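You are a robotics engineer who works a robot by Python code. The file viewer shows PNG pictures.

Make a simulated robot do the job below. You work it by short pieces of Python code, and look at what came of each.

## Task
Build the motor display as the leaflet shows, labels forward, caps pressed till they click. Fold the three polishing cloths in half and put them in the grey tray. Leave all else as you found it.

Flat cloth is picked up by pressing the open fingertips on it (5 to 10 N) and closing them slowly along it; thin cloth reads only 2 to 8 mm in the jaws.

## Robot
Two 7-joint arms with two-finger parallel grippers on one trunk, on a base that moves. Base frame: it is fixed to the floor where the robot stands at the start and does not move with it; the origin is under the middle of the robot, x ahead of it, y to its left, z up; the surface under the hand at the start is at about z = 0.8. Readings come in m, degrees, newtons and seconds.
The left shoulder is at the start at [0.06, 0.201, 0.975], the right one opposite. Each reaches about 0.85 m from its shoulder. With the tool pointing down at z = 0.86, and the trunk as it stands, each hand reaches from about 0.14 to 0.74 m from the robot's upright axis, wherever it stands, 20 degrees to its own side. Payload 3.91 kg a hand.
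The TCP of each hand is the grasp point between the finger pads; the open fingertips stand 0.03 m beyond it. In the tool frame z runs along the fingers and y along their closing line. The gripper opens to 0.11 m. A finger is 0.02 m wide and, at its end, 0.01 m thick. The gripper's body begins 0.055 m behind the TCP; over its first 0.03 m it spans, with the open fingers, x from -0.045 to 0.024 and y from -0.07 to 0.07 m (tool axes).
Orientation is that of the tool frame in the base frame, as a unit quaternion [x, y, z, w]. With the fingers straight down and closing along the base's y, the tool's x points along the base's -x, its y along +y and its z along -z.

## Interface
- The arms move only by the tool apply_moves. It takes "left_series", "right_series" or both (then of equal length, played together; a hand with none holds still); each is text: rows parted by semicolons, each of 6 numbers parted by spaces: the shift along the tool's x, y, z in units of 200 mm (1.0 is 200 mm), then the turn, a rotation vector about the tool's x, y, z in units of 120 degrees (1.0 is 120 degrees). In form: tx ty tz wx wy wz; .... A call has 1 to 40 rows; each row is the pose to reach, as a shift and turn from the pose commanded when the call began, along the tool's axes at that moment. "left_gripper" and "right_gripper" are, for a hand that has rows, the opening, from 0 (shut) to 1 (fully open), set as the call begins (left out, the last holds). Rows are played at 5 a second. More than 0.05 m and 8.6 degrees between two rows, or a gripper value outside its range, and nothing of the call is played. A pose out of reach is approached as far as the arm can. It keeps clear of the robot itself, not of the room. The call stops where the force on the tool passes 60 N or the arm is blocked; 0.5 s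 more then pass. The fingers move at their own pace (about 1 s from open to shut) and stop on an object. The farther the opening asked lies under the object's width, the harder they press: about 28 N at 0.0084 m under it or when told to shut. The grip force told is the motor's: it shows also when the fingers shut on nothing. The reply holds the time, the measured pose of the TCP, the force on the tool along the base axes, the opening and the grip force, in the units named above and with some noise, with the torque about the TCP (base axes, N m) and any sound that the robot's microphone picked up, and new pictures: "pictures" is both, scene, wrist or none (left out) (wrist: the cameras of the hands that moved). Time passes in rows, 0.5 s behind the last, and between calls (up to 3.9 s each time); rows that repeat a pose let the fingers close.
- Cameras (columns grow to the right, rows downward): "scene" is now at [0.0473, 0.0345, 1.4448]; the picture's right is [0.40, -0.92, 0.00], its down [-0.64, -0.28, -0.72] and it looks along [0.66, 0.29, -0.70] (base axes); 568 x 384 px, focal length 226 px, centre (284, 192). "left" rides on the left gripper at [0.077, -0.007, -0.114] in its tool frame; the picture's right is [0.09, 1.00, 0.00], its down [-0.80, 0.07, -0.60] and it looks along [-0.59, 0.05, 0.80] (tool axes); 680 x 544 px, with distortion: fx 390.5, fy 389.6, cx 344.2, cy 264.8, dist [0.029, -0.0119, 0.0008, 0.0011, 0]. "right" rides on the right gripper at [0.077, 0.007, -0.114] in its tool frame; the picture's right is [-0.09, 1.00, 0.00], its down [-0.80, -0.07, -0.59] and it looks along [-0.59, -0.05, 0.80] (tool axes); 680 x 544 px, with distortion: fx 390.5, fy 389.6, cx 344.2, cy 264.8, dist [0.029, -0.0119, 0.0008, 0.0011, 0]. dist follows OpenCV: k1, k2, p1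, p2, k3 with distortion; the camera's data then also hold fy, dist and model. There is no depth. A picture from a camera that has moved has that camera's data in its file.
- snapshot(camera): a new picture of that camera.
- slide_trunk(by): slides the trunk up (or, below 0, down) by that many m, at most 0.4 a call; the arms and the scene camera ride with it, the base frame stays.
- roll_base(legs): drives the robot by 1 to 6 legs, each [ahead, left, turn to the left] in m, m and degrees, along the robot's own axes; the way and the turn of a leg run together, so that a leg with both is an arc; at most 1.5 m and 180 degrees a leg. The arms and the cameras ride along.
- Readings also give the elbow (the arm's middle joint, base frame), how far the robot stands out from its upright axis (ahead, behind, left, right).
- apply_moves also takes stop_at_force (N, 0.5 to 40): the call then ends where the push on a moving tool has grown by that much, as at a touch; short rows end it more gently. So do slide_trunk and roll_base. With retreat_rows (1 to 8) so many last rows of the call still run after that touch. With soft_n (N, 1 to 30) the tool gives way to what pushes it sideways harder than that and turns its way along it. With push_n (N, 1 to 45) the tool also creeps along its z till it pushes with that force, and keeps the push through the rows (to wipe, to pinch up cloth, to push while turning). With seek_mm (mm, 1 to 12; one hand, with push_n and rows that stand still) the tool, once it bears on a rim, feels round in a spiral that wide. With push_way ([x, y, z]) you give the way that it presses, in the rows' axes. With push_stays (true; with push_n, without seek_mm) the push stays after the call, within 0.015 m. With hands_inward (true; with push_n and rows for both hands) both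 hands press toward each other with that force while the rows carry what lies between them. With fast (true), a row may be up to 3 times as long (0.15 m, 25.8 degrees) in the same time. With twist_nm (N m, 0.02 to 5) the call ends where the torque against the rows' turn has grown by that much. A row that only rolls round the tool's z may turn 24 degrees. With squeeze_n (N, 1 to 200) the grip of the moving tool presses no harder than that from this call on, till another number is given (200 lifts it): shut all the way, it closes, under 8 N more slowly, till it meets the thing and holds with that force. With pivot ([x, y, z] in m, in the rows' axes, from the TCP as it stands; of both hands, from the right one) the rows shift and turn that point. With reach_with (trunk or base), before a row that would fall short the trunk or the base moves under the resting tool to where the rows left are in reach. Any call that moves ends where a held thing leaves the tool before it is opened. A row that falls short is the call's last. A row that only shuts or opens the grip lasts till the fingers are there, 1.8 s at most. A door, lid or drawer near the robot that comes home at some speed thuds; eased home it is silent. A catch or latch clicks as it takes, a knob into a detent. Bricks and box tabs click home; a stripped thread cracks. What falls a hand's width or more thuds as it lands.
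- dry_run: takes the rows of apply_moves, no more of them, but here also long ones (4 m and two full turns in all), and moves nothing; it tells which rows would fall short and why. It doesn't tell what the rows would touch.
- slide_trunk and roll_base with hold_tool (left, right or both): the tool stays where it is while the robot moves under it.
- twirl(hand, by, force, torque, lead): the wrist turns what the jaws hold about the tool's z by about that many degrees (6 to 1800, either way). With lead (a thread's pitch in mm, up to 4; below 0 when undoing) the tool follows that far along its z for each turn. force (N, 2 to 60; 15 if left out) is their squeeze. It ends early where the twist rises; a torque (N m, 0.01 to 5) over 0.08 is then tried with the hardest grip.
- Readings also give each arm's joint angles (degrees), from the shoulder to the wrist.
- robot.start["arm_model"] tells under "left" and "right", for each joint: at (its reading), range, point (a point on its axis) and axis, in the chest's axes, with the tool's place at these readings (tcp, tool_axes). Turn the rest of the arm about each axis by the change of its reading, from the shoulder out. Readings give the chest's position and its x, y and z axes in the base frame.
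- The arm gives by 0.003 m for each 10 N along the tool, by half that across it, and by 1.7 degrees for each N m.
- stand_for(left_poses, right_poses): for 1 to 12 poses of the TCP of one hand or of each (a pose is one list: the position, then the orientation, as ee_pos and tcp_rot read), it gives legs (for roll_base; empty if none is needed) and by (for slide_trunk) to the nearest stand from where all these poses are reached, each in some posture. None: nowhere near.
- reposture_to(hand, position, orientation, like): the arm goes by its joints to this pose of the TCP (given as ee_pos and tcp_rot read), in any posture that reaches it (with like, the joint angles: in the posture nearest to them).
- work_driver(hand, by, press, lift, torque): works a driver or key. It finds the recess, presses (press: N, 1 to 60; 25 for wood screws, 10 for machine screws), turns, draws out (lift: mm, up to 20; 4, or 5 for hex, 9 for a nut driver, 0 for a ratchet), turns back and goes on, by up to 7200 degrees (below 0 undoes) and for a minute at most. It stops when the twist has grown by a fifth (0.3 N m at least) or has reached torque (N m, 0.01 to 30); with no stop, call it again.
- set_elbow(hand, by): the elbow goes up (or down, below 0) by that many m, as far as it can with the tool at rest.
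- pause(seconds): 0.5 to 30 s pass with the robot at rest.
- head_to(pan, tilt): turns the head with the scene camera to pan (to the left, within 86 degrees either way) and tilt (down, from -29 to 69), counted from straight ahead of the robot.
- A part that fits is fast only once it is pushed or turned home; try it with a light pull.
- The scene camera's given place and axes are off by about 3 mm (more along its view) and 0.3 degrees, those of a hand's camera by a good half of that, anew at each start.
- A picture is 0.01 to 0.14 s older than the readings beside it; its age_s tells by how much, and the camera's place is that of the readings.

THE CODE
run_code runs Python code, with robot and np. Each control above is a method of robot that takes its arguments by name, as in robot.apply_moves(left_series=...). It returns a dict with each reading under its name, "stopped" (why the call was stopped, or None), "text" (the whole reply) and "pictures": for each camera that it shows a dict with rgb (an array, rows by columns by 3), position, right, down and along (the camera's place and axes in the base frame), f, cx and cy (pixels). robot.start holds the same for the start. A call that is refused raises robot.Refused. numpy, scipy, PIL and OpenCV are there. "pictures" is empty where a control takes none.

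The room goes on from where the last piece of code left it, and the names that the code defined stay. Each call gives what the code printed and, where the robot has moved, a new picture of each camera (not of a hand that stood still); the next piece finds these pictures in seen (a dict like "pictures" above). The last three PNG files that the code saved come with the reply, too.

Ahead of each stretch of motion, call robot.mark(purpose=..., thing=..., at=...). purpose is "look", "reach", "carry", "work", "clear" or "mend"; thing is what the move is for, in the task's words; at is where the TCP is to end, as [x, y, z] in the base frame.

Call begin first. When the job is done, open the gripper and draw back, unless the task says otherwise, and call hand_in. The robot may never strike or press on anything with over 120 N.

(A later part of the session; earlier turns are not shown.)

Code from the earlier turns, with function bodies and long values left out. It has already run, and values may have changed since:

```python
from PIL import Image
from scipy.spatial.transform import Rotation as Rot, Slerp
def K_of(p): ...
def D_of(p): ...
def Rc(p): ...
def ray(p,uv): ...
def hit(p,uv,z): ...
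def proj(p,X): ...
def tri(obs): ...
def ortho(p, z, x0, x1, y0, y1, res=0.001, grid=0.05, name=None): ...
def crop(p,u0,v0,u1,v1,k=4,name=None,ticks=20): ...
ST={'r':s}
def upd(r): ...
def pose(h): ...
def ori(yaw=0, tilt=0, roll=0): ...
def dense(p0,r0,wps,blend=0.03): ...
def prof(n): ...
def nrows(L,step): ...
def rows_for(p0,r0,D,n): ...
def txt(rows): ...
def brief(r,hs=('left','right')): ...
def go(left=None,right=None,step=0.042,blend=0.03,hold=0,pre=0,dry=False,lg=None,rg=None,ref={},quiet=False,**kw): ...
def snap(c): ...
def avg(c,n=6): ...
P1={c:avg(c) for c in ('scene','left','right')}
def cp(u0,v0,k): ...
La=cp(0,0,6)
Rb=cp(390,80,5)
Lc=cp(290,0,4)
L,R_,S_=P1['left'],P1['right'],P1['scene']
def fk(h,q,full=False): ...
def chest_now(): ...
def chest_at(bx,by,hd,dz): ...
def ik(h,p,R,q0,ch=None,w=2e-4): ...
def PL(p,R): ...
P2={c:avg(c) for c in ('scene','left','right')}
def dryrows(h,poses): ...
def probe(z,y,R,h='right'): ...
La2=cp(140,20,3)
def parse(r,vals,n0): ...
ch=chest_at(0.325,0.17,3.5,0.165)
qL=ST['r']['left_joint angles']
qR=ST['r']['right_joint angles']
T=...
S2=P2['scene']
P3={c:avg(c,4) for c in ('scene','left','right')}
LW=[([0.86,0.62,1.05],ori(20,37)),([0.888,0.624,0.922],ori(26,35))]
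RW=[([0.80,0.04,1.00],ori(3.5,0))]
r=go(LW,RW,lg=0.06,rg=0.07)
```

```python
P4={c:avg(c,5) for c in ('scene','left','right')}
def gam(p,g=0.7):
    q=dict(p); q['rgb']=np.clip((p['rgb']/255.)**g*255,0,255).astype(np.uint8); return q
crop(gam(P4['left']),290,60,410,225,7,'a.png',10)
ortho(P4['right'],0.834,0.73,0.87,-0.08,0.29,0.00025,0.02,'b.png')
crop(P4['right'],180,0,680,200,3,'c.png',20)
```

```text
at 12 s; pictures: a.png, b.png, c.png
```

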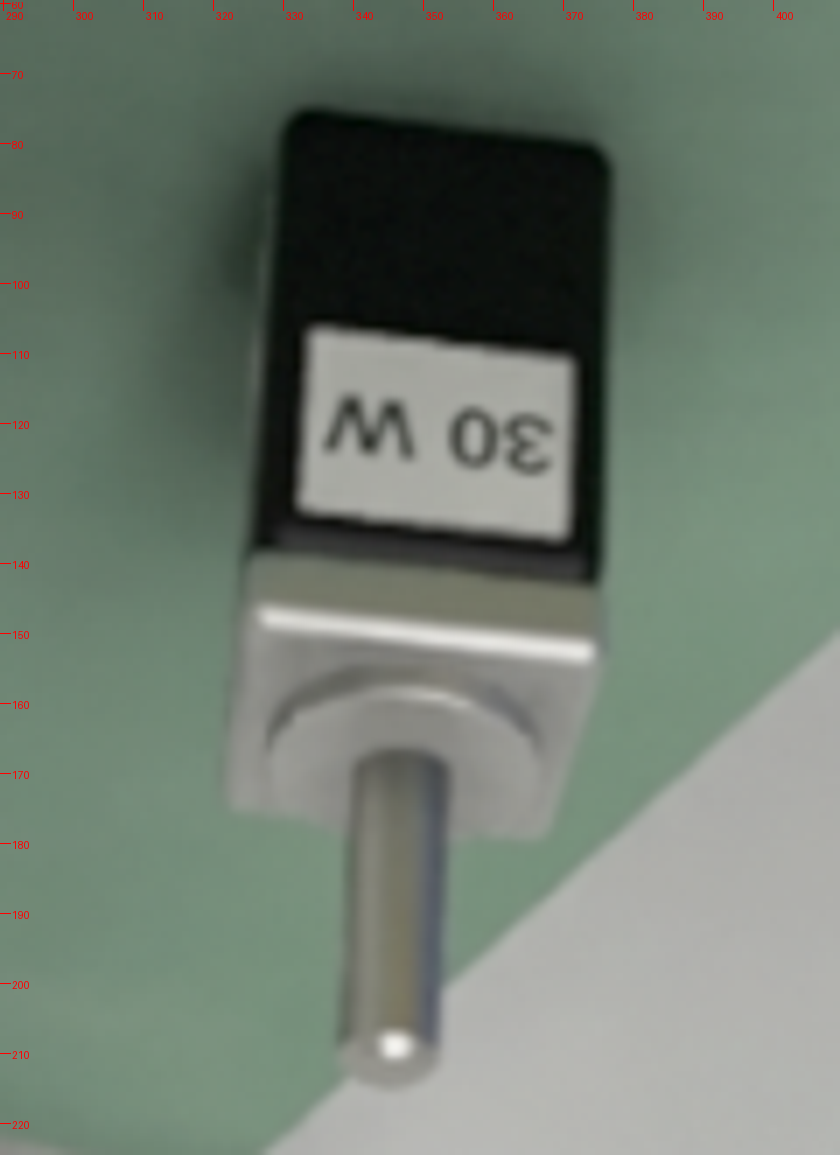

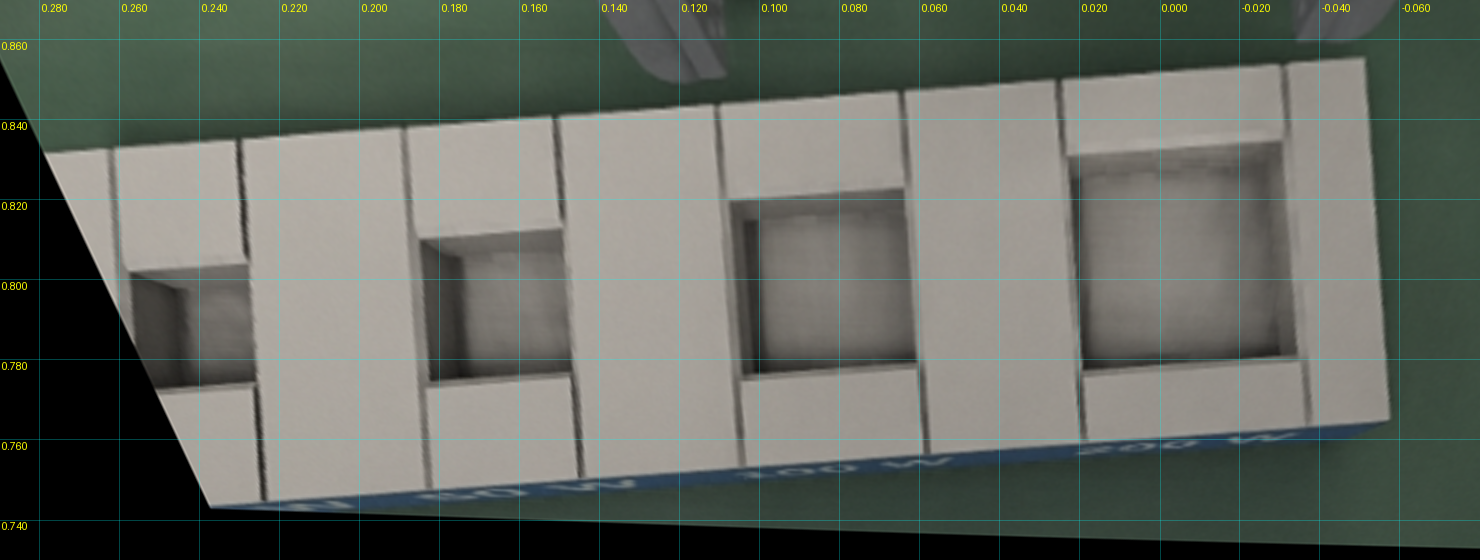

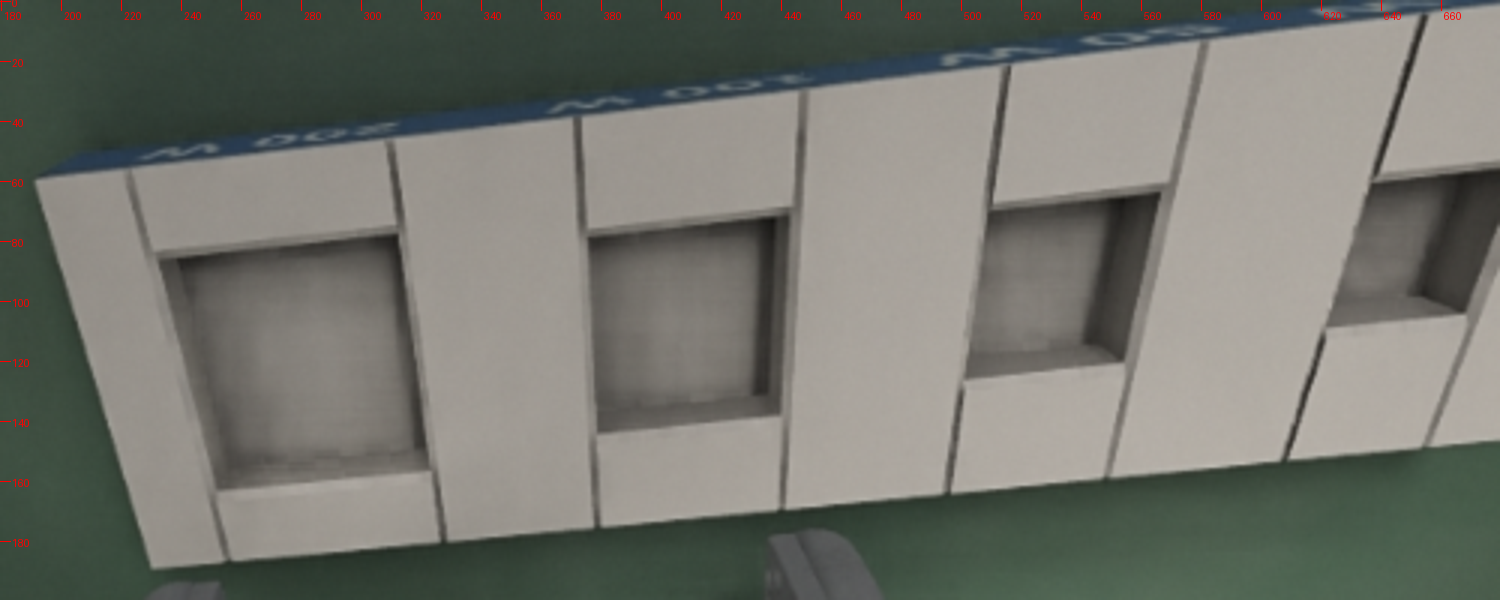

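```python
A_=cp(290,60,7); C_=cp(180,0,3)
L4=P4['left'];R4=P4['right']
print('tip',*tri([(L4,A_(390,1055)),(P2['left'],La2(1107,280)),(P1['left'],Lc(885,750))]))
def yaw_of(a,b):
    d=np.array(b)-np.array(a); return np.degrees(np.arctan2(-d[0],d[1])),np.linalg.norm(d)
for z in (0.844,0.846,0.848):
    q=hit(L4,[A_(244,612),A_(606,658),A_(547,842),A_(226,812)],z); print(z,q.mean(0),yaw_of(q[0],q[1]),yaw_of(q[3],q[2]),np.linalg.norm(q[0]-q[3]),np.linalg.norm(q[1]-q[2]))
q=hit(L4,[A_(284,106),A_(612,146)],0.8); print('bottom',q,yaw_of(*q))
q=hit(L4,[A_(308,324),A_(577,355)],0.823); print('label',q,yaw_of(*q))
q=hit(L4,[A_(295,512),A_(570,541)],0.837); print('label',q,yaw_of(*q))
for n,obs in [('p2 br',[(R4,C_(965,378)),(L,La(385,312)),(R_,Rb(1105,342))]),('p2 bl',[(R4,C_(1123,362)),(L,La(608,325)),(R_,Rb(1240,335))]),
   ('p1 br',[(R4,C_(1326,328)),(L,La(862,326))]),('p1 bl',[(R4,C_(1466,314)),(L,La(1053,336))]),
   ('base fr',[(R4,C_(35,181)),(R_,Rb(420,225))]),('base br',[(R4,C_(151,569)),(R_,Rb(315,442))])]:
    print(n,*tri(obs))
```

```text
tip [0.9388 0.6496 0.877 ] [0.0012 0.0007 0.0006]
0.844 [0.9464 0.6548 0.844 ] (np.float64(21.514487636885704), np.float64(0.02834706410526973)) (np.float64(24.15163680998817), np.float64(0.02810344652417302)) 0.028765347825695117 0.02746298701367302
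0.846 [0.9437 0.6534 0.846 ] (np.float64(21.514487636885406), np.float64(0.027901355550155386)) (np.float64(24.151636809988243), np.float64(0.027661568434170367)) 0.028313062482523955 0.027031179041759883
0.848 [0.941  0.6519 0.848 ] (np.float64(21.514487636885526), np.float64(0.027455646995041126)) (np.float64(24.151636809988197), np.float64(0.027219690344167567)) 0.027860777139352588 0.026599371069846806
bottom [[0.9341 0.6341 0.8   ]
 [0.9235 0.6585 0.8   ]] (np.float64(23.52122724869557), np.float64(0.026570520418624448))
label [[0.9306 0.6359 0.823 ]
 [0.9223 0.655  0.823 ]] (np.float64(23.504799101993985), np.float64(0.02085565431337028))
label [[0.9343 0.6376 0.837 ]
 [0.9257 0.6571 0.837 ]] (np.float64(23.834474881798705), np.float64(0.021256868683338488))
p2 br [0.8122 0.1487 0.8339] [0.0009 0.0006 0.0009]
p2 bl [0.8098 0.1843 0.8339] [0.0008 0.0006 0.0009]
p1 br [0.8033 0.2267 0.8355] [0.0006 0.0006]
p1 bl [0.8015 0.2566 0.8351] [0.0005 0.0005]
base fr [ 0.765  -0.0571  0.8329] [0.0008 0.0008]
base br [ 0.8556 -0.0511  0.8337] [0.0003 0.0003]
at 12 s; pictures: none, as the robot has not moved
```

```python
def zat(p,uv,xy):
    d=ray(p,uv)[0];o=np.array(p['position']); t=((np.array(xy)-o[:2])@d[:2])/(d[:2]@d[:2]); return o[2]+t*d[2]
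print('pocket floor',zat(L,La(405,230),(0.8122,0.1487)),zat(L,La(882,240),(0.8033,0.2267)),zat(R4,C_(1422,296),(0.8015,0.2566)),zat(R4,C_(1090,342),(0.8098,0.1843)))
def grip(h,w=0.0,n=1,**kw):
    a={h+'_series':txt(np.zeros((n,6))),h+'_gripper':w/0.11}
    r=upd(robot.apply_moves(**a,**kw)); brief(r,(h,)); return r
G=[0.9303,0.647,0.8555]
robot.mark(purpose='reach',thing='30 W motor',at=G)
r=go(left=[(G,ori(23.5,35))],step=0.025)
```

```text
pocket floor 0.8191586244330915 0.8190588474014349 0.8202017857009514 0.817545026970117
t 13.4 stopped: stopped in row 5 (left hand): the force on the tool passed its limit at 81 N (the readings are from after the stop); the commanded pose is now the measured one
  left [0.9286, 0.647, 0.8572] z [ 0.521  0.243 -0.818] y [-0.409  0.912  0.01 ] F [-0.7, 0.7, 1.6] T [0.02, 0.08, 0.03] w 0.06 gf 0.1 q [15.1, 61.8, -18.3, 72.5, -15.3, 3.8, 11.5]
  # left joints allow a turn about the tool's z of: [230.0, -240.0]
  # stops so far: 1, the hardest at 81 N
  # stopped in row 5 (left hand): the force on the tool passed its limit at 81 N (the readings are from after the stop); the commanded pose is now the measured one
at 13 s; hardest force stop 81 N; pictures: scene, left
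```

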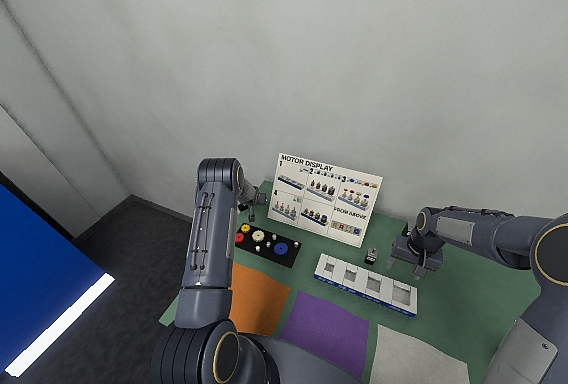

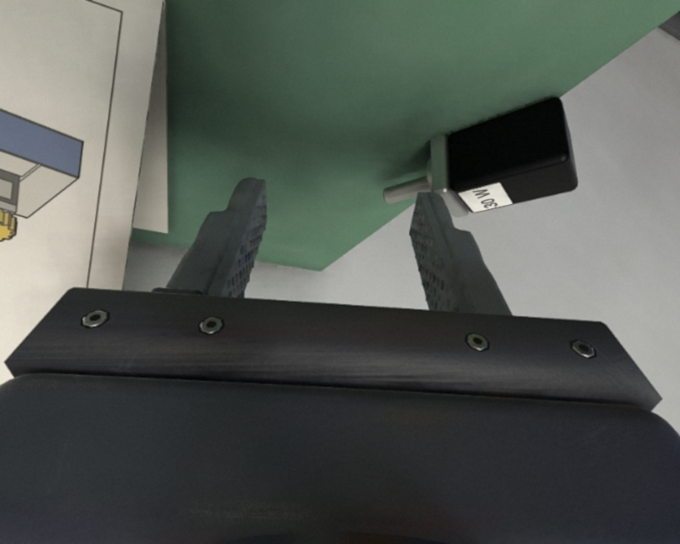

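```python
old=seen['left']
P5={c:avg(c,3) for c in ('scene','left')}
print(r['text'])
Image.fromarray(np.hstack([old['rgb'],P5['left']['rgb']])).save('a.png')
crop(P5['scene'],200,150,320,270,8,'b.png',10)
print(P5['left']['position'],old['position'])
```

```text
time_s: 13.4
left_ee_pos: [0.9286, 0.647, 0.8572]
left_tcp_rot: [-0.198, 0.933, 0.068, 0.294]
left_wrist_force: [-0.7, 0.7, 1.6]
left_torque: [0.02, 0.08, 0.03]
left_grip_width: 0.06
left_grip_force: 0.1
left_joint angles: [15.1, 61.8, -18.3, 72.5, -15.3, 3.8, 11.5]
left_elbow: [0.64, 0.518, 1.266]
right_ee_pos: [0.8014, 0.0394, 0.999]
right_tcp_rot: [-0.03, 1.0, -0.002, 0.001]
right_wrist_force: [0.0, -0.2, 0.0]
right_torque: [0.03, 0.01, 0.0]
right_grip_width: 0.0699
right_grip_force: 0.0
right_joint angles: [-24.3, 39.5, -22.0, 99.1, -8.9, 46.0, 13.1]
right_elbow: [0.582, -0.024, 1.418]
left joints allow a turn about the tool's z of: [230.0, -240.0]
trunk travel left (down, up): [-0.587, 0.003]
robot x, y, heading: [0.3128, 0.1688, 3.9]
stands out: [0.68, 0.29, 0.49, 0.29]
chest position: [0.3161, 0.1682, 1.1456]
chest axes: [[0.998, 0.063, -0.0024], [-0.063, 0.998, -0.0006], [0.0024, 0.0007, 1.0]]
head pan, tilt: [23.7, 44.2]
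stops so far: 1, the hardest at 81 N
stopped in row 5 (left hand): the force on the tool passed its limit at 81 N (the readings are from after the stop); the commanded pose is now the measured one
[0.814  0.5874 0.9068] [0.814  0.5874 0.9068]
at 13 s; pictures: a.png, b.png
```

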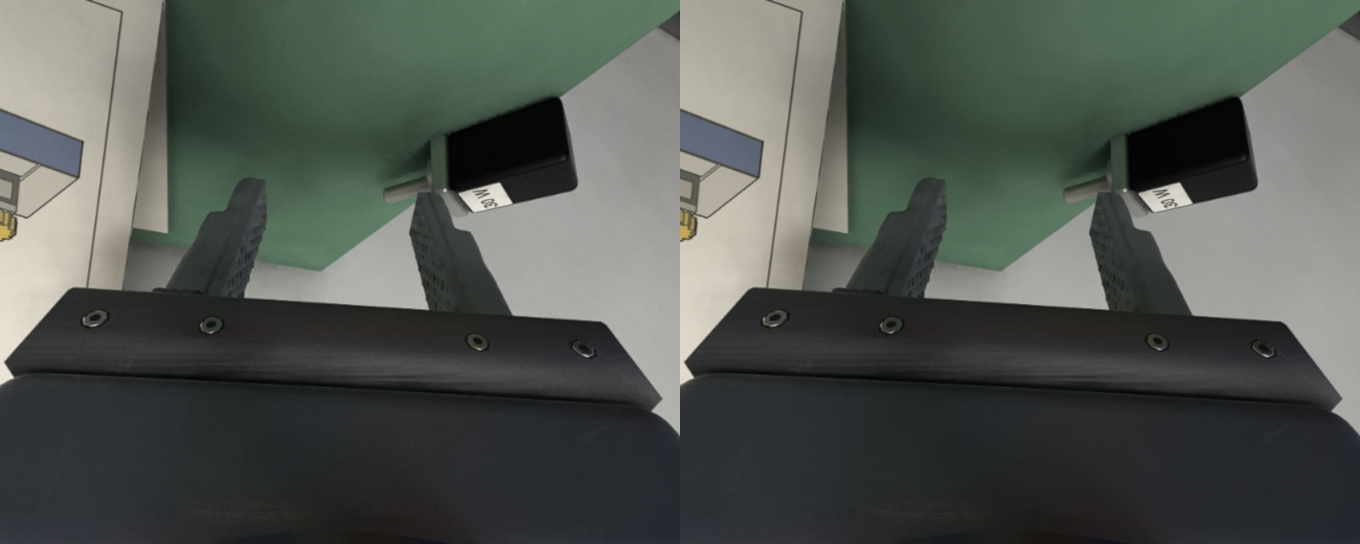

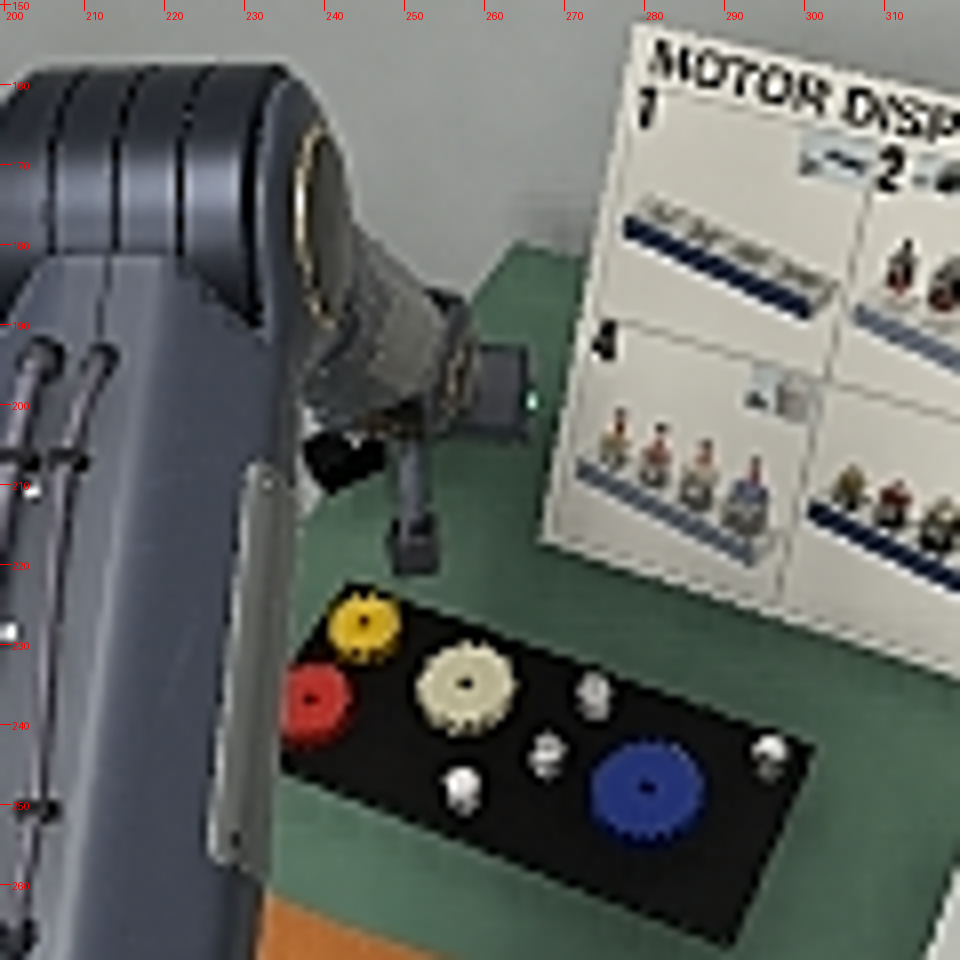

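```python
crop(gam(P5['left']),370,80,600,240,6,'a.png',10)
d=np.abs(P5['scene']['rgb'].astype(float)-P3['scene']['rgb'].astype(float)).mean(2)
Image.fromarray(np.hstack([np.array(crop(P3['scene'],230,140,400,270,4,ticks=0)),np.array(crop(P5['scene'],230,140,400,270,4,ticks=0))])).save('b.png')
c,A=chest_now()
qa=np.array([7.1, 49.9, -24.0, 87.8, -14.2, 2.3, 13.9]);qb=np.array([15.1, 61.8, -18.3, 72.5, -15.3, 3.8, 11.5])
for f in (0,.25,.5,.75,1):
    P,M,pts=fk('left',qa+(qb-qa)*f,True); print(A@P+c,A@M[:,1],A@pts[3]+c)
print(proj(P5['scene'],[[0.9106,0.5757,0.8032],[1.0746,0.5949,1.0611],[0.9476,0.1573,0.8039]]))
```

```text
[0.8874 0.6232 0.9193] [-0.4319  0.9019  0.0042] [0.6114 0.4924 1.3363]
[0.8992 0.6292 0.9045] [-0.4235  0.9058  0.0093] [0.6206 0.4984 1.3198]
[0.9099 0.635  0.889 ] [-0.4167  0.9089  0.0122] [0.6286 0.5045 1.3025]
[0.9194 0.6408 0.8729] [-0.4117  0.9112  0.013 ] [0.6354 0.5109 1.2846]
[0.9276 0.6465 0.8561] [-0.4087  0.9126  0.0118] [0.6409 0.5174 1.2662]
[[267.1853 217.7299]
 [279.5002 151.4043]
 [360.113  247.9012]]
at 13 s; pictures: a.png, b.png
```

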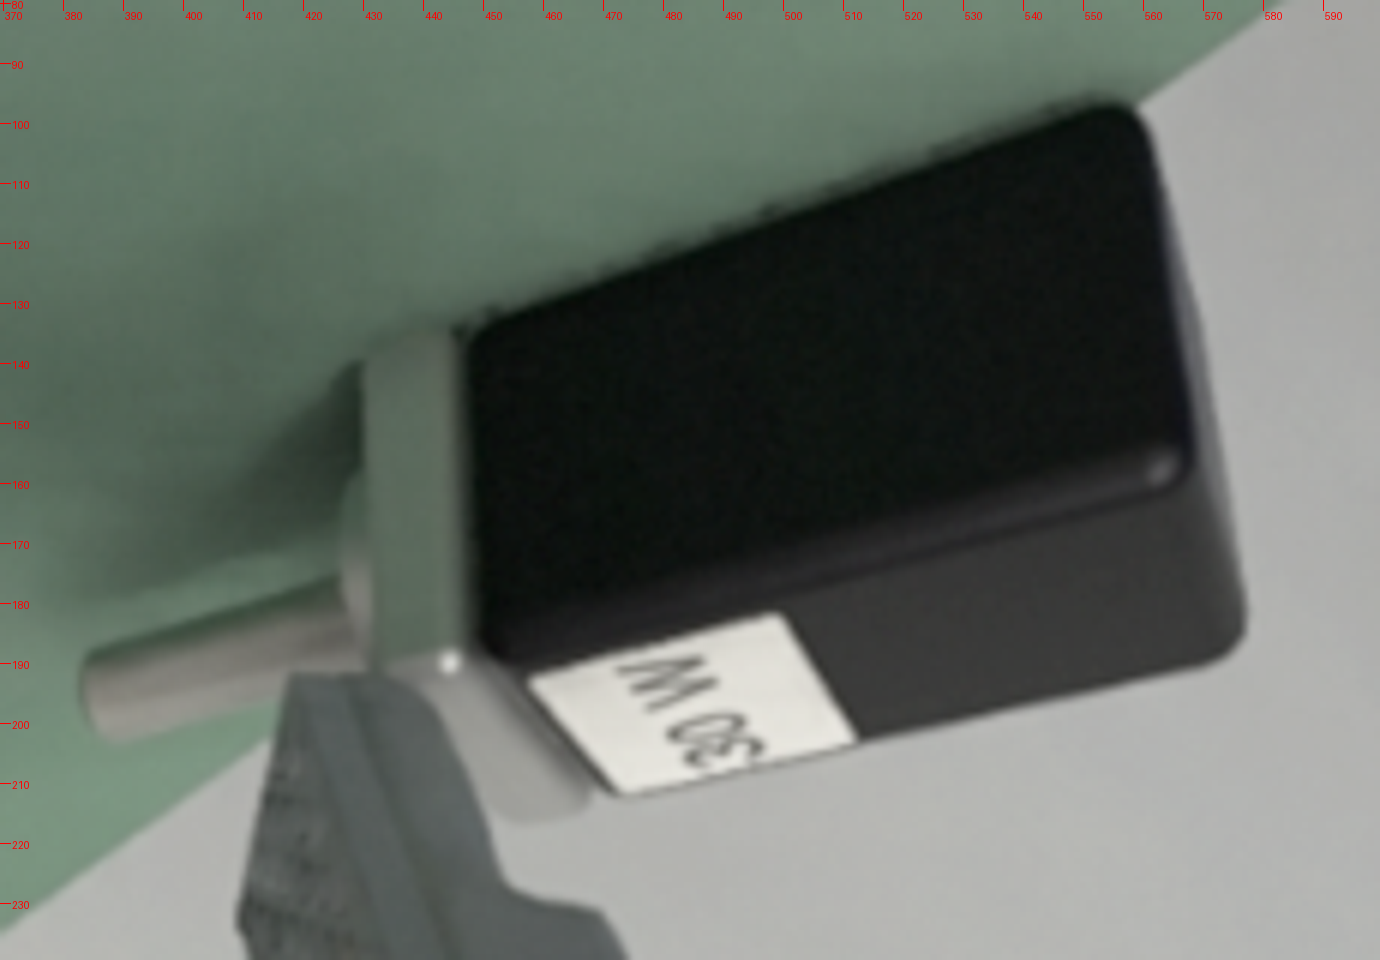

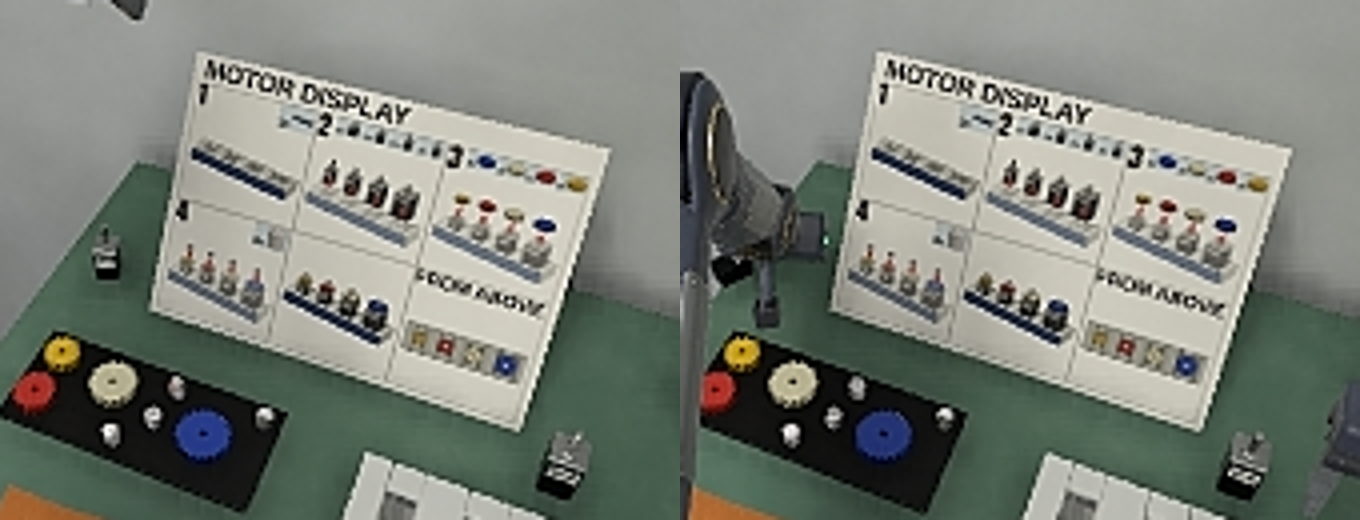

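```python
A5=cp(370,80,6);L5=P5['left']
print('lower edge',hit(L5,[A5(365,345),A5(1140,88)],0.8))
print('upper near edge',hit(L5,[A5(375,672),A5(1195,470)],0.8255))
print('upper far edge',hit(L5,[A5(510,828),A5(1255,648)],0.8255))
print('label',hit(L5,[A5(527,680),A5(782,612),A5(860,742),A5(620,797)],0.8255))
print('tip',hit(L5,A5(100,698),0.8127))
print('table edge',hit(L5,[A5(1140,103),A5(1280,5),A5(265,742),A5(5,932),(679,10),(322,270)],0.8))
```

```text
lower edge [[0.9236 0.6832 0.8   ]
 [0.881  0.7065 0.8   ]]
upper near edge [[0.9247 0.6841 0.8255]
 [0.8822 0.708  0.8255]]
upper far edge [[0.938  0.7089 0.8255]
 [0.8925 0.7296 0.8255]]
label [[0.9201 0.6935 0.8255]
 [0.905  0.7008 0.8255]
 [0.9144 0.7194 0.8255]
 [0.9297 0.7119 0.8255]]
tip [0.9572 0.6834 0.8127]
table edge [[0.8818 0.7076 0.8   ]
 [0.8731 0.7073 0.8   ]
 [0.9753 0.7145 0.8   ]
 [1.0287 0.7184 0.8   ]
 [0.8447 0.7051 0.8   ]
 [1.122  0.725  0.8   ]]
at 13 s; pictures: none, as the robot has not moved
```

```python
Rg=ori(-28.7,15); Gp=np.array([0.9047,0.7076,0.8366]); zt=Rg.apply([0,0,1])
pre=Gp-0.05*zt
p0,r0=pose('left')
LW=[(p0+[-0.008,-0.006,0.045],r0),(pre+[0,-0.02,0.02],ori(-12,20)),(pre,Rg)]
go(left=LW,dry=True,step=0.022,blend=0.012)
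go(left=LW+[(Gp,Rg)],dry=True,step=0.03,blend=0.012)
robot.mark(purpose='mend',thing='30 W motor',at=pre.tolist())
r=go(left=LW,step=0.022,blend=0.012)
```

```text
19 rows; every row is in reach
16 rows; every row is in reach
t 18.4 stopped: None
  left [0.8944, 0.7137, 0.8857] z [ 0.23  -0.124 -0.965] y [0.481 0.877 0.002] F [0.6, 0.1, 0.5] T [0.0, 0.1, 0.0] w 0.06 gf 0.2 q [40.2, 66.2, 20.2, 40.6, -24.3, 58.6, -59.3]
  # left joints allow a turn about the tool's z of: [120.0, -250.0]
  # stops so far: 1, the hardest at 81 N
at 18 s; pictures: scene, left
```

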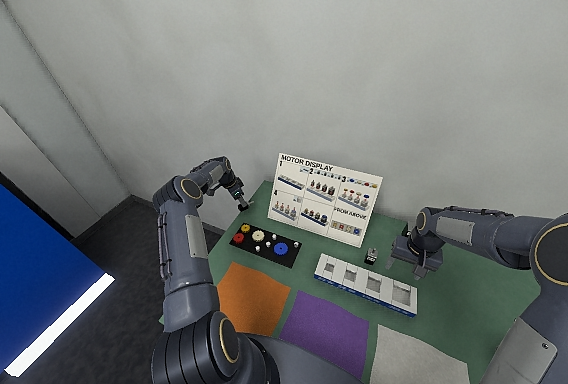

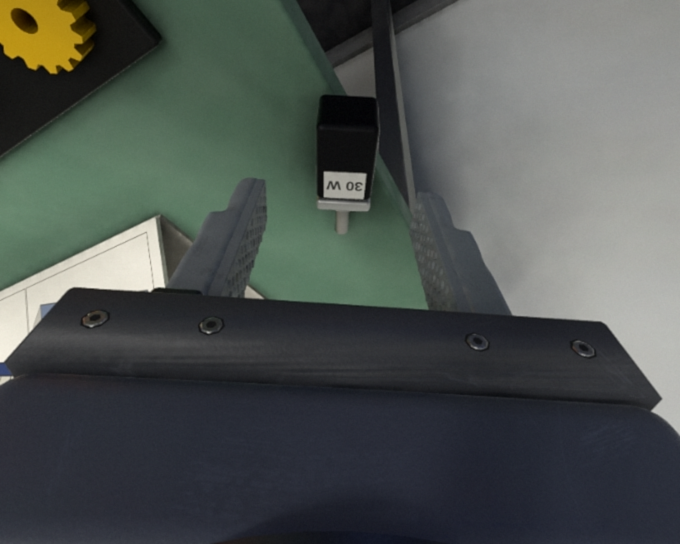

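```python
L6=avg('left',4)
crop(gam(L6),290,80,410,245,7,'a.png',10)
ortho(gam(L6),0.8255,0.85,0.98,0.65,0.76,0.00012,0.01,'b.png')
```

```text
at 18 s; pictures: a.png, b.png
```

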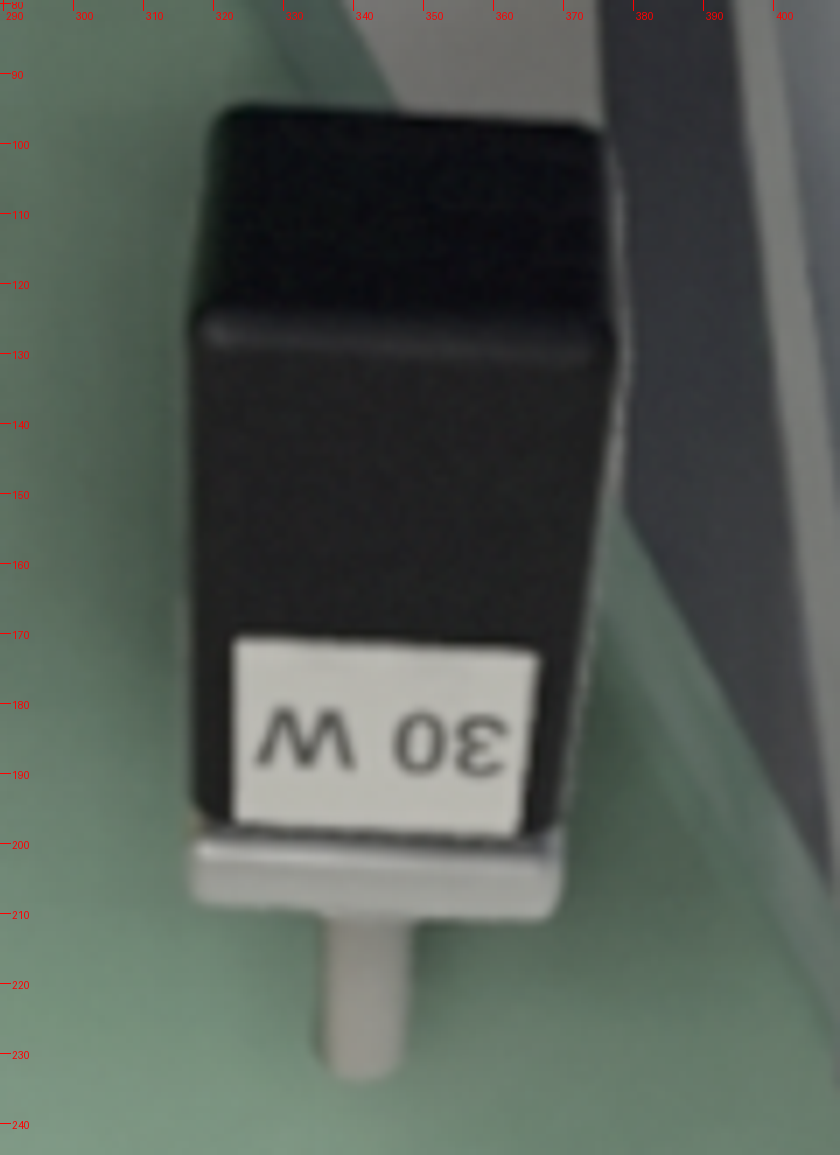

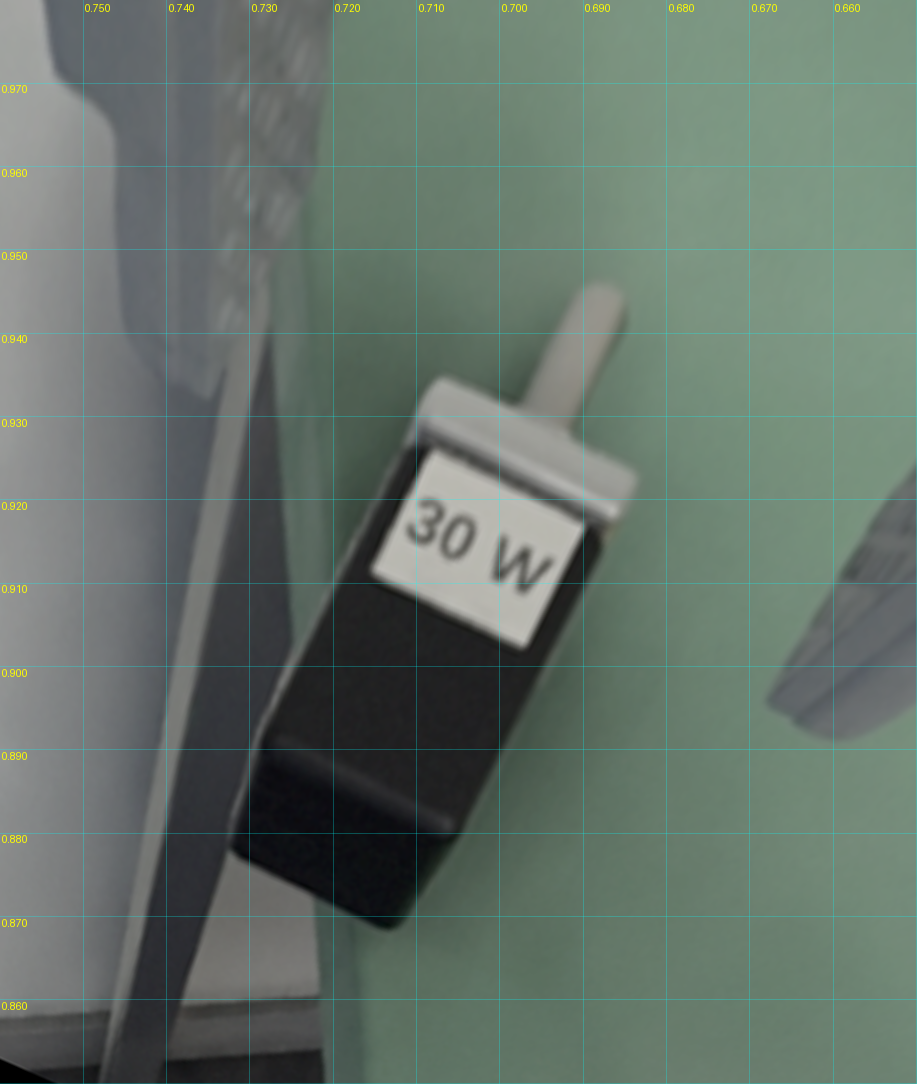

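```python
Rg=ori(-26.2,15); Gp=np.array([0.9032,0.7071,0.8368])
robot.mark(purpose='mend',thing='30 W motor',at=Gp.tolist())
r=go(left=[(Gp,Rg)],step=0.02,stop_at_force=6,pictures='wrist')
Image.fromarray(r['pictures']['left']['rgb']).save('a.png')
if not r['stopped']:
    r=grip('left',0.0,squeeze_n=20)
```

```text
t 20.8 stopped: None
  left [0.9029, 0.7064, 0.8366] z [ 0.232 -0.122 -0.965] y [ 0.448  0.894 -0.005] F [0.6, 0.3, 0.1] T [-0.04, 0.08, -0.01] w 0.06 gf 0.1 q [39.4, 72.9, 19.1, 35.8, -24.2, 56.1, -58.2]
  # left joints allow a turn about the tool's z of: [120.0, -240.0]
  # stops so far: 1, the hardest at 81 N
t 23.0 stopped: None
  left [0.9031, 0.7066, 0.8362] z [ 0.229 -0.117 -0.966] y [ 0.442  0.897 -0.003] F [-1.1, 0.6, 0.7] T [0.01, 0.03, 0.02] w 0.0277 gf 16.9 q [39.1, 72.9, 18.8, 35.8, -24.3, 56.0, -57.5]
  # left joints allow a turn about the tool's z of: [120.0, -240.0]
  # stops so far: 1, the hardest at 81 N
at 23 s; pictures: scene, left, a.png
```

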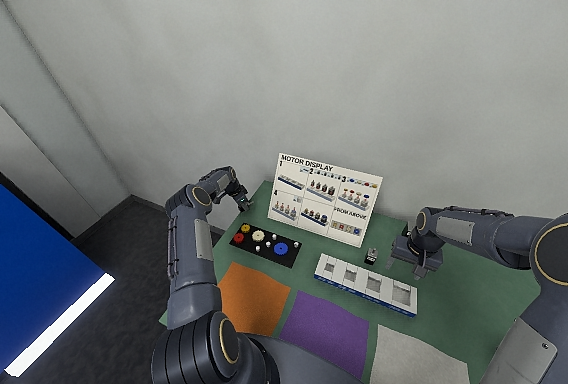

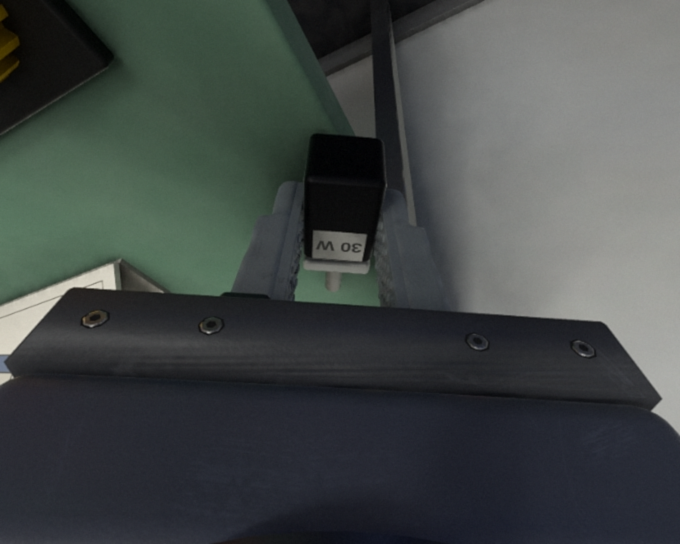

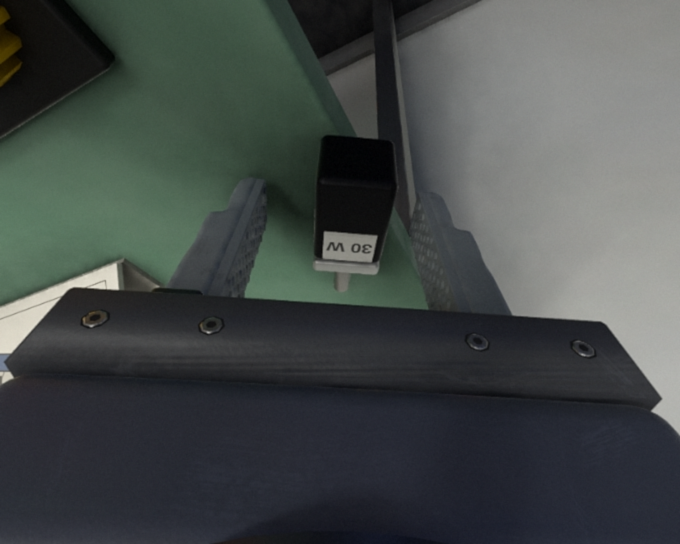

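```python
def fkw(h,q):
    c,A=chest_now(); P,M=fk(h,q); return A@P+c,A@M
def track(h,wps,q0=None,st=None,n=25,blend=0.03):
    p0,r0=st or pose(h); q=np.array(q0 if q0 is not None else ST['r'][h+'_joint angles'])
    pp,RR,S=dense(p0,r0,wps,blend); out=[]
    for i in np.linspace(0,len(pp)-1,n).astype(int):
        q,e=ik(h,pp[i],RR[i],q,w=2e-3); out.append(np.r_[q,e*1000])
    return np.array(out)
p0,r0=pose('left')
Sp=np.array([0.63,0.50,0.8382]); Rl=ori(-90,15)
W1=[(p0+[-0.01,-0.015,0.07],r0),(Sp+[0.02,0.01,0.07],ori(-84,15)),(Sp+[0,0,0.008],Rl)]
W2=[(Sp+[0,-0.028,-0.005],ori(-90,-50))]
W3=[(Sp+[0,-0.028,0.06],ori(-90,-50)),([0.77,0.245,0.93],ori(4,40))]
go(left=W1+W2+W3,dry=True,step=0.12)
print(track('left',W1+W2+W3,n=30).round(0))
# lateral calibration of the hand cameras from the fingertips
def toolcam(p,h):
    P,R=pose(h); return P,R
P,R=pose('left'); Ls=avg('left',3)
for pt in ([0.01,0,0.03],[0.01,0.0139,0.03],[0.01,-0.0139,0.03],[0.01,0.03,0.03],[0.01,-0.03,0.03],[0.01,0.055,0.03],[0.01,-0.055,0.03]): print(pt,proj(Ls,P+R.apply(pt)))
crop(gam(Ls),260,120,440,310,6,'a.png',10)
```

```text
15 rows; every row is in reach
[[  39.   73.   19.   35.  -24.   57.  -58.    0.]
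 [  39.   64.   19.   46.  -24.   56.  -54.    0.]
 [  41.   56.   20.   59.  -25.   52.  -57.    0.]
 [  44.   51.   22.   73.  -27.   48.  -63.    0.]
 [  47.   46.   25.   84.  -28.   44.  -70.    0.]
 [  50.   42.   26.   95.  -31.   41.  -76.    0.]
 [  52.   39.   28.  105.  -33.   38.  -81.    0.]
 [  54.   36.   29.  114.  -36.   36.  -85.    0.]
 [  53.   40.   25.  117.  -43.   30.  -86.    0.]
 [  42.   42.   14.  120.  -54.   23.  -75.    0.]
 [  25.   42.   -1.  123.  -73.   18.  -48.    0.]
 [  18.   45.   -1.  126.  -94.   27.  -21.    0.]
 [  12.   50.   -1.  126. -101.   37.   -7.    0.]
 [   6.   56.   -2.  126. -101.   47.    1.    0.]
 [   0.   62.   -3.  124.  -98.   57.    6.    0.]
 [  -5.   68.   -4.  121.  -94.   65.    9.    0.]
 [  -7.   62.   -2.  124.  -89.   68.    5.    0.]
 [  -8.   56.    0.  125.  -85.   67.    5.    0.]
 [  -7.   53.    3.  124.  -82.   64.    9.    0.]
 [  -7.   51.    5.  123.  -81.   61.   14.    0.]
 [  -6.   49.    7.  122.  -80.   57.   20.    0.]
 [  -6.   48.    8.  122.  -80.   53.   27.    0.]
 [  -6.   47.    9.  122.  -81.   49.   36.    0.]
 [  -6.   46.   10.  122.  -84.   46.   46.    0.]
 [  -7.   46.   11.  123.  -88.   42.   58.    0.]
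 [  -7.   46.   12.  123.  -95.   41.   73.    0.]
 [  -7.   47.   14.  123. -104.   41.   88.    0.]
 [  -6.   49.   17.  124. -113.   44.  104.    0.]
 [  -5.   52.   20.  123. -120.   49.  118.    0.]
 [  -5.   56.   22.  122. -127.   55.  130.    0.]]
[0.01, 0, 0.03] [[347.7281 185.0012]]
[0.01, 0.0139, 0.03] [[382.1474 187.7862]]
[0.01, -0.0139, 0.03] [[313.0143 182.1614]]
[0.01, 0.03, 0.03] [[421.7083 190.9506]]
[0.01, -0.03, 0.03] [[272.3725 178.7984]]
[0.01, 0.055, 0.03] [[482.629  195.7555]]
[0.01, -0.055, 0.03] [[208.1739 173.413 ]]
at 23 s; pictures: scene, a.png
```

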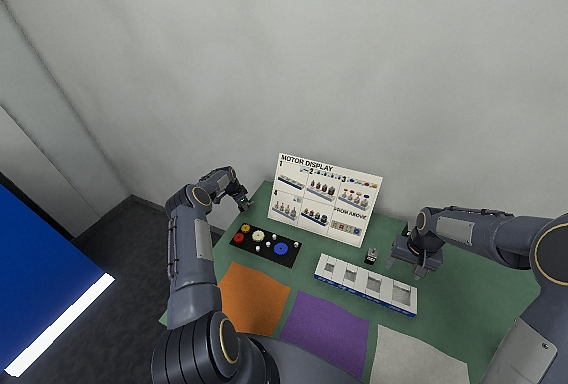

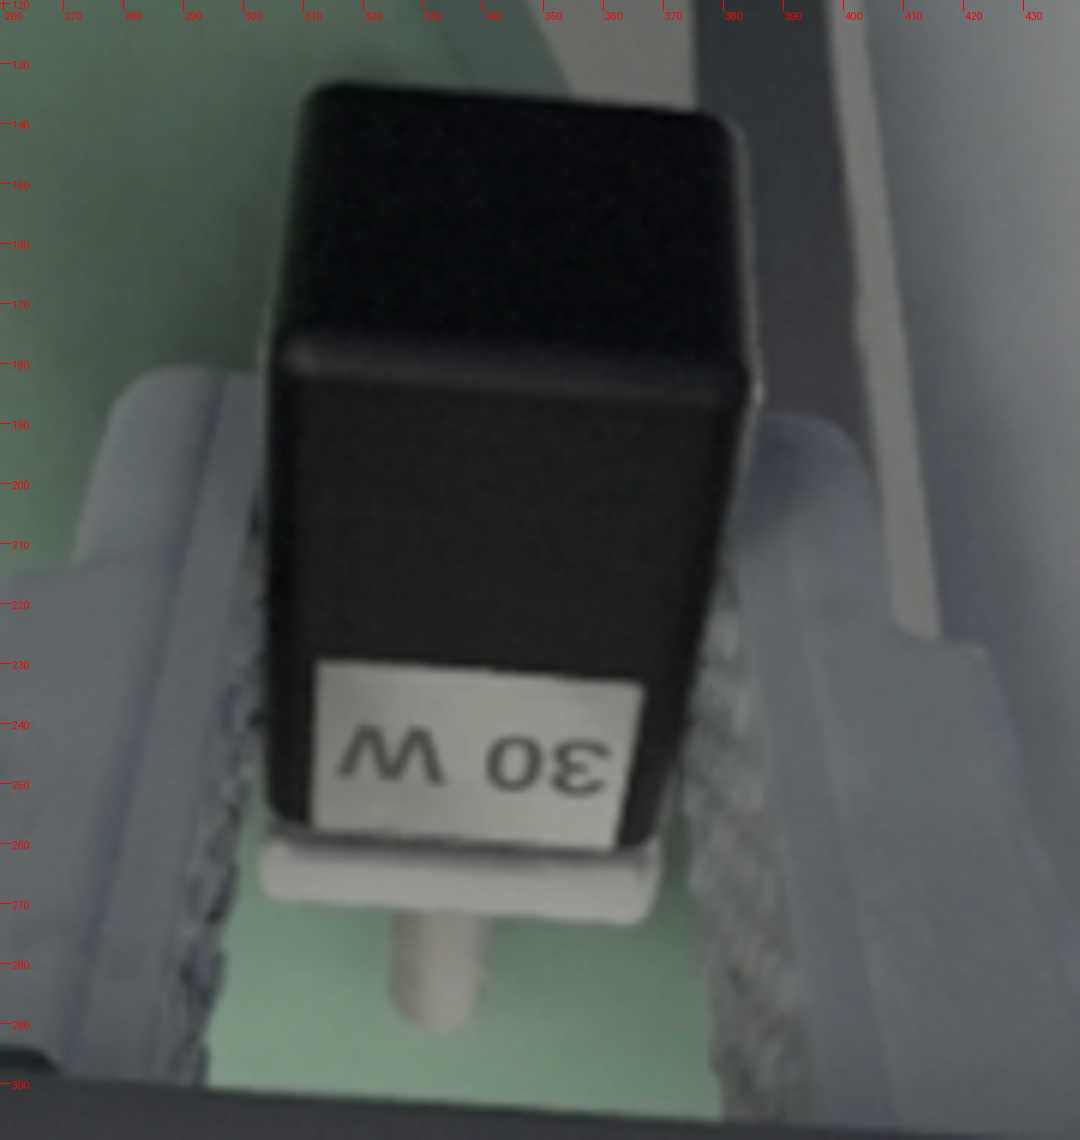

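```python
robot.mark(purpose='mend',thing='30 W motor',at=Sp.tolist())
r=go(left=W1,step=0.035)
if not r['stopped']:
    r=go(left=[(Sp+[0,0,-0.001],Rl)],step=0.005,stop_at_force=3)
```

```text
t 26.4 stopped: None
  left [0.6292, 0.5008, 0.8464] z [ 0.001 -0.265 -0.964] y [ 1.    -0.005  0.002] F [0.5, 0.4, -1.4] T [-0.05, 0.06, -0.01] w 0.0277 gf 17.2 q [51.8, 43.8, 21.5, 117.5, -47.4, 26.3, -86.1]
  # left joints allow a turn about the tool's z of: [100.0, -360.0]
  # stops so far: 1, the hardest at 81 N
t 27.2 stopped: None
  left [0.6298, 0.4995, 0.8372] z [ 0.002 -0.253 -0.968] y [ 1.    -0.002  0.003] F [0.5, 0.8, 0.8] T [-0.08, 0.1, -0.03] w 0.0277 gf 16.8 q [50.0, 45.0, 19.2, 117.3, -49.3, 24.4, -84.1]
  # left joints allow a turn about the tool's z of: [100.0, -360.0]
  # stops so far: 1, the hardest at 81 N
at 27 s; pictures: scene, left
```

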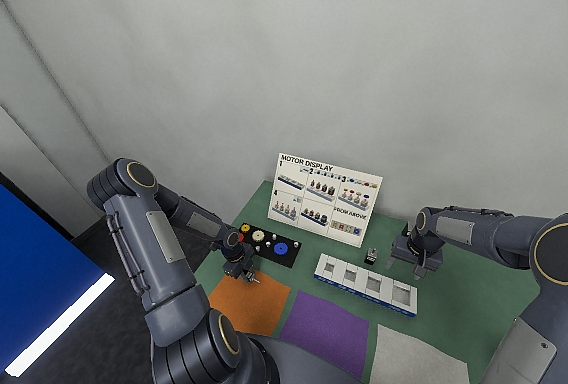

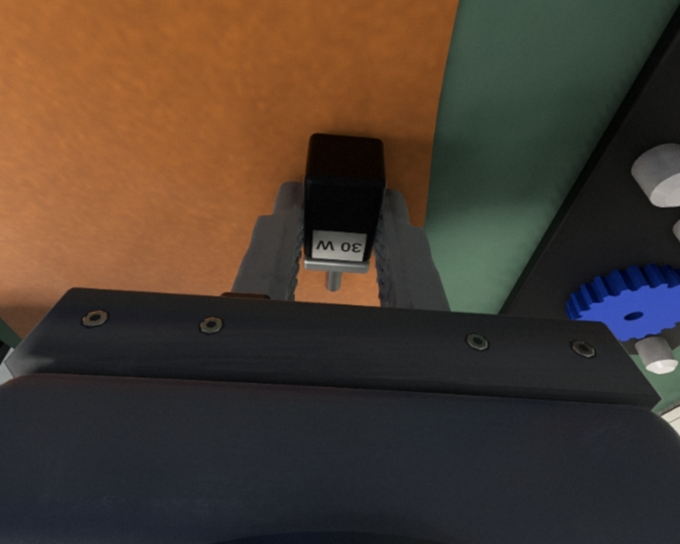

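```python
p0,r0=pose('left')
G2=np.array([0.6298,0.4695,0.8340]); R2=ori(-90,-50)
robot.mark(purpose='mend',thing='30 W motor',at=G2.tolist())
r=go(left=[(p0+[0,-0.004,0.008],ori(-90,5)),(G2+[0,0.004,0.009],ori(-90,-35)),(G2,R2)],step=0.035,blend=0.02,lg=0.06,pre=2,squeeze_n=28)
```

```text
t 32.3 stopped: None
  left [0.6298, 0.4704, 0.8332] z [-0.004  0.765 -0.644] y [ 1.     0.002 -0.004] F [-0.5, 0.7, 0.9] T [-0.15, -0.04, -0.08] w 0.0597 gf 0.1 q [-20.2, 73.3, -17.7, 119.6, -84.9, 51.5, 9.3]
  # left joints allow a turn about the tool's z of: [180.0, -280.0]
  # stops so far: 1, the hardest at 81 N
at 32 s; pictures: scene, left
```

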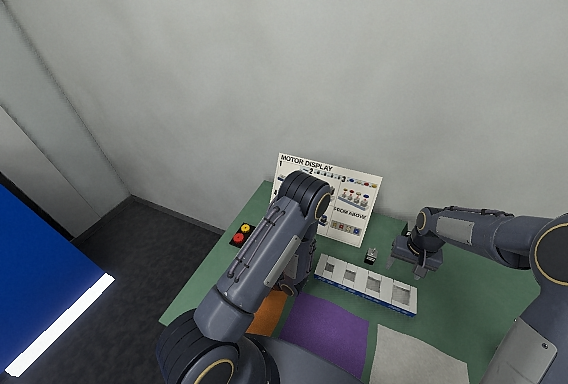

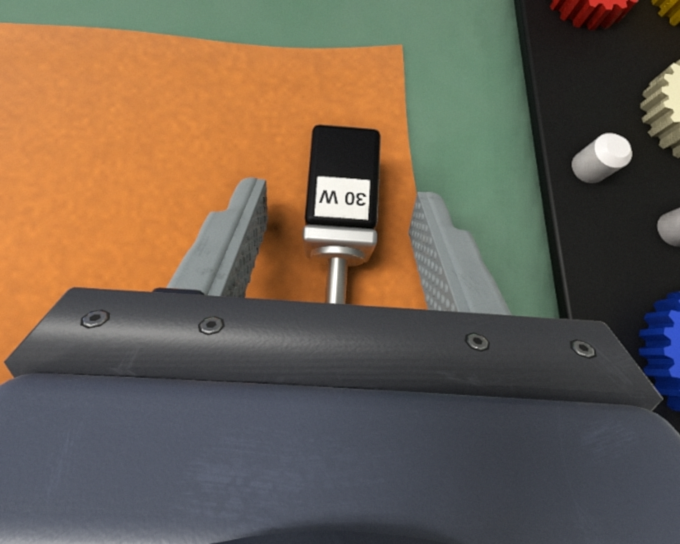

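```python
robot.mark(purpose='mend',thing='30 W motor',at=G2.tolist())
r=grip('left',0.0)
L7=avg('left',3); PG7=pose('left')
p0,r0=pose('left')
H1=np.array([0.7704,0.2406,0.915]); RP1=ori(4.1,40)
W=[(p0+[0,-0.01,0.075],r0),(H1+[-0.02,0.02,0.035],Slerp([0,1],Rot.concatenate([r0,RP1]))(0.92)),(H1,RP1)]
go(left=W,dry=True,step=0.04)
crop(gam(L7),270,105,420,315,5,'a.png',10)
```

```text
t 33.4 stopped: None
  left [0.6295, 0.4703, 0.8329] z [-0.004  0.767 -0.642] y [ 1.     0.002 -0.004] F [-0.7, 1.0, 2.3] T [-0.11, -0.09, -0.09] w 0.0277 gf 28.1 q [-20.2, 73.4, -17.7, 119.5, -84.7, 51.5, 9.2]
  # left joints allow a turn about the tool's z of: [180.0, -280.0]
  # stops so far: 1, the hardest at 81 N
22 rows; every row is in reach
at 33 s; pictures: scene, left, a.png
```

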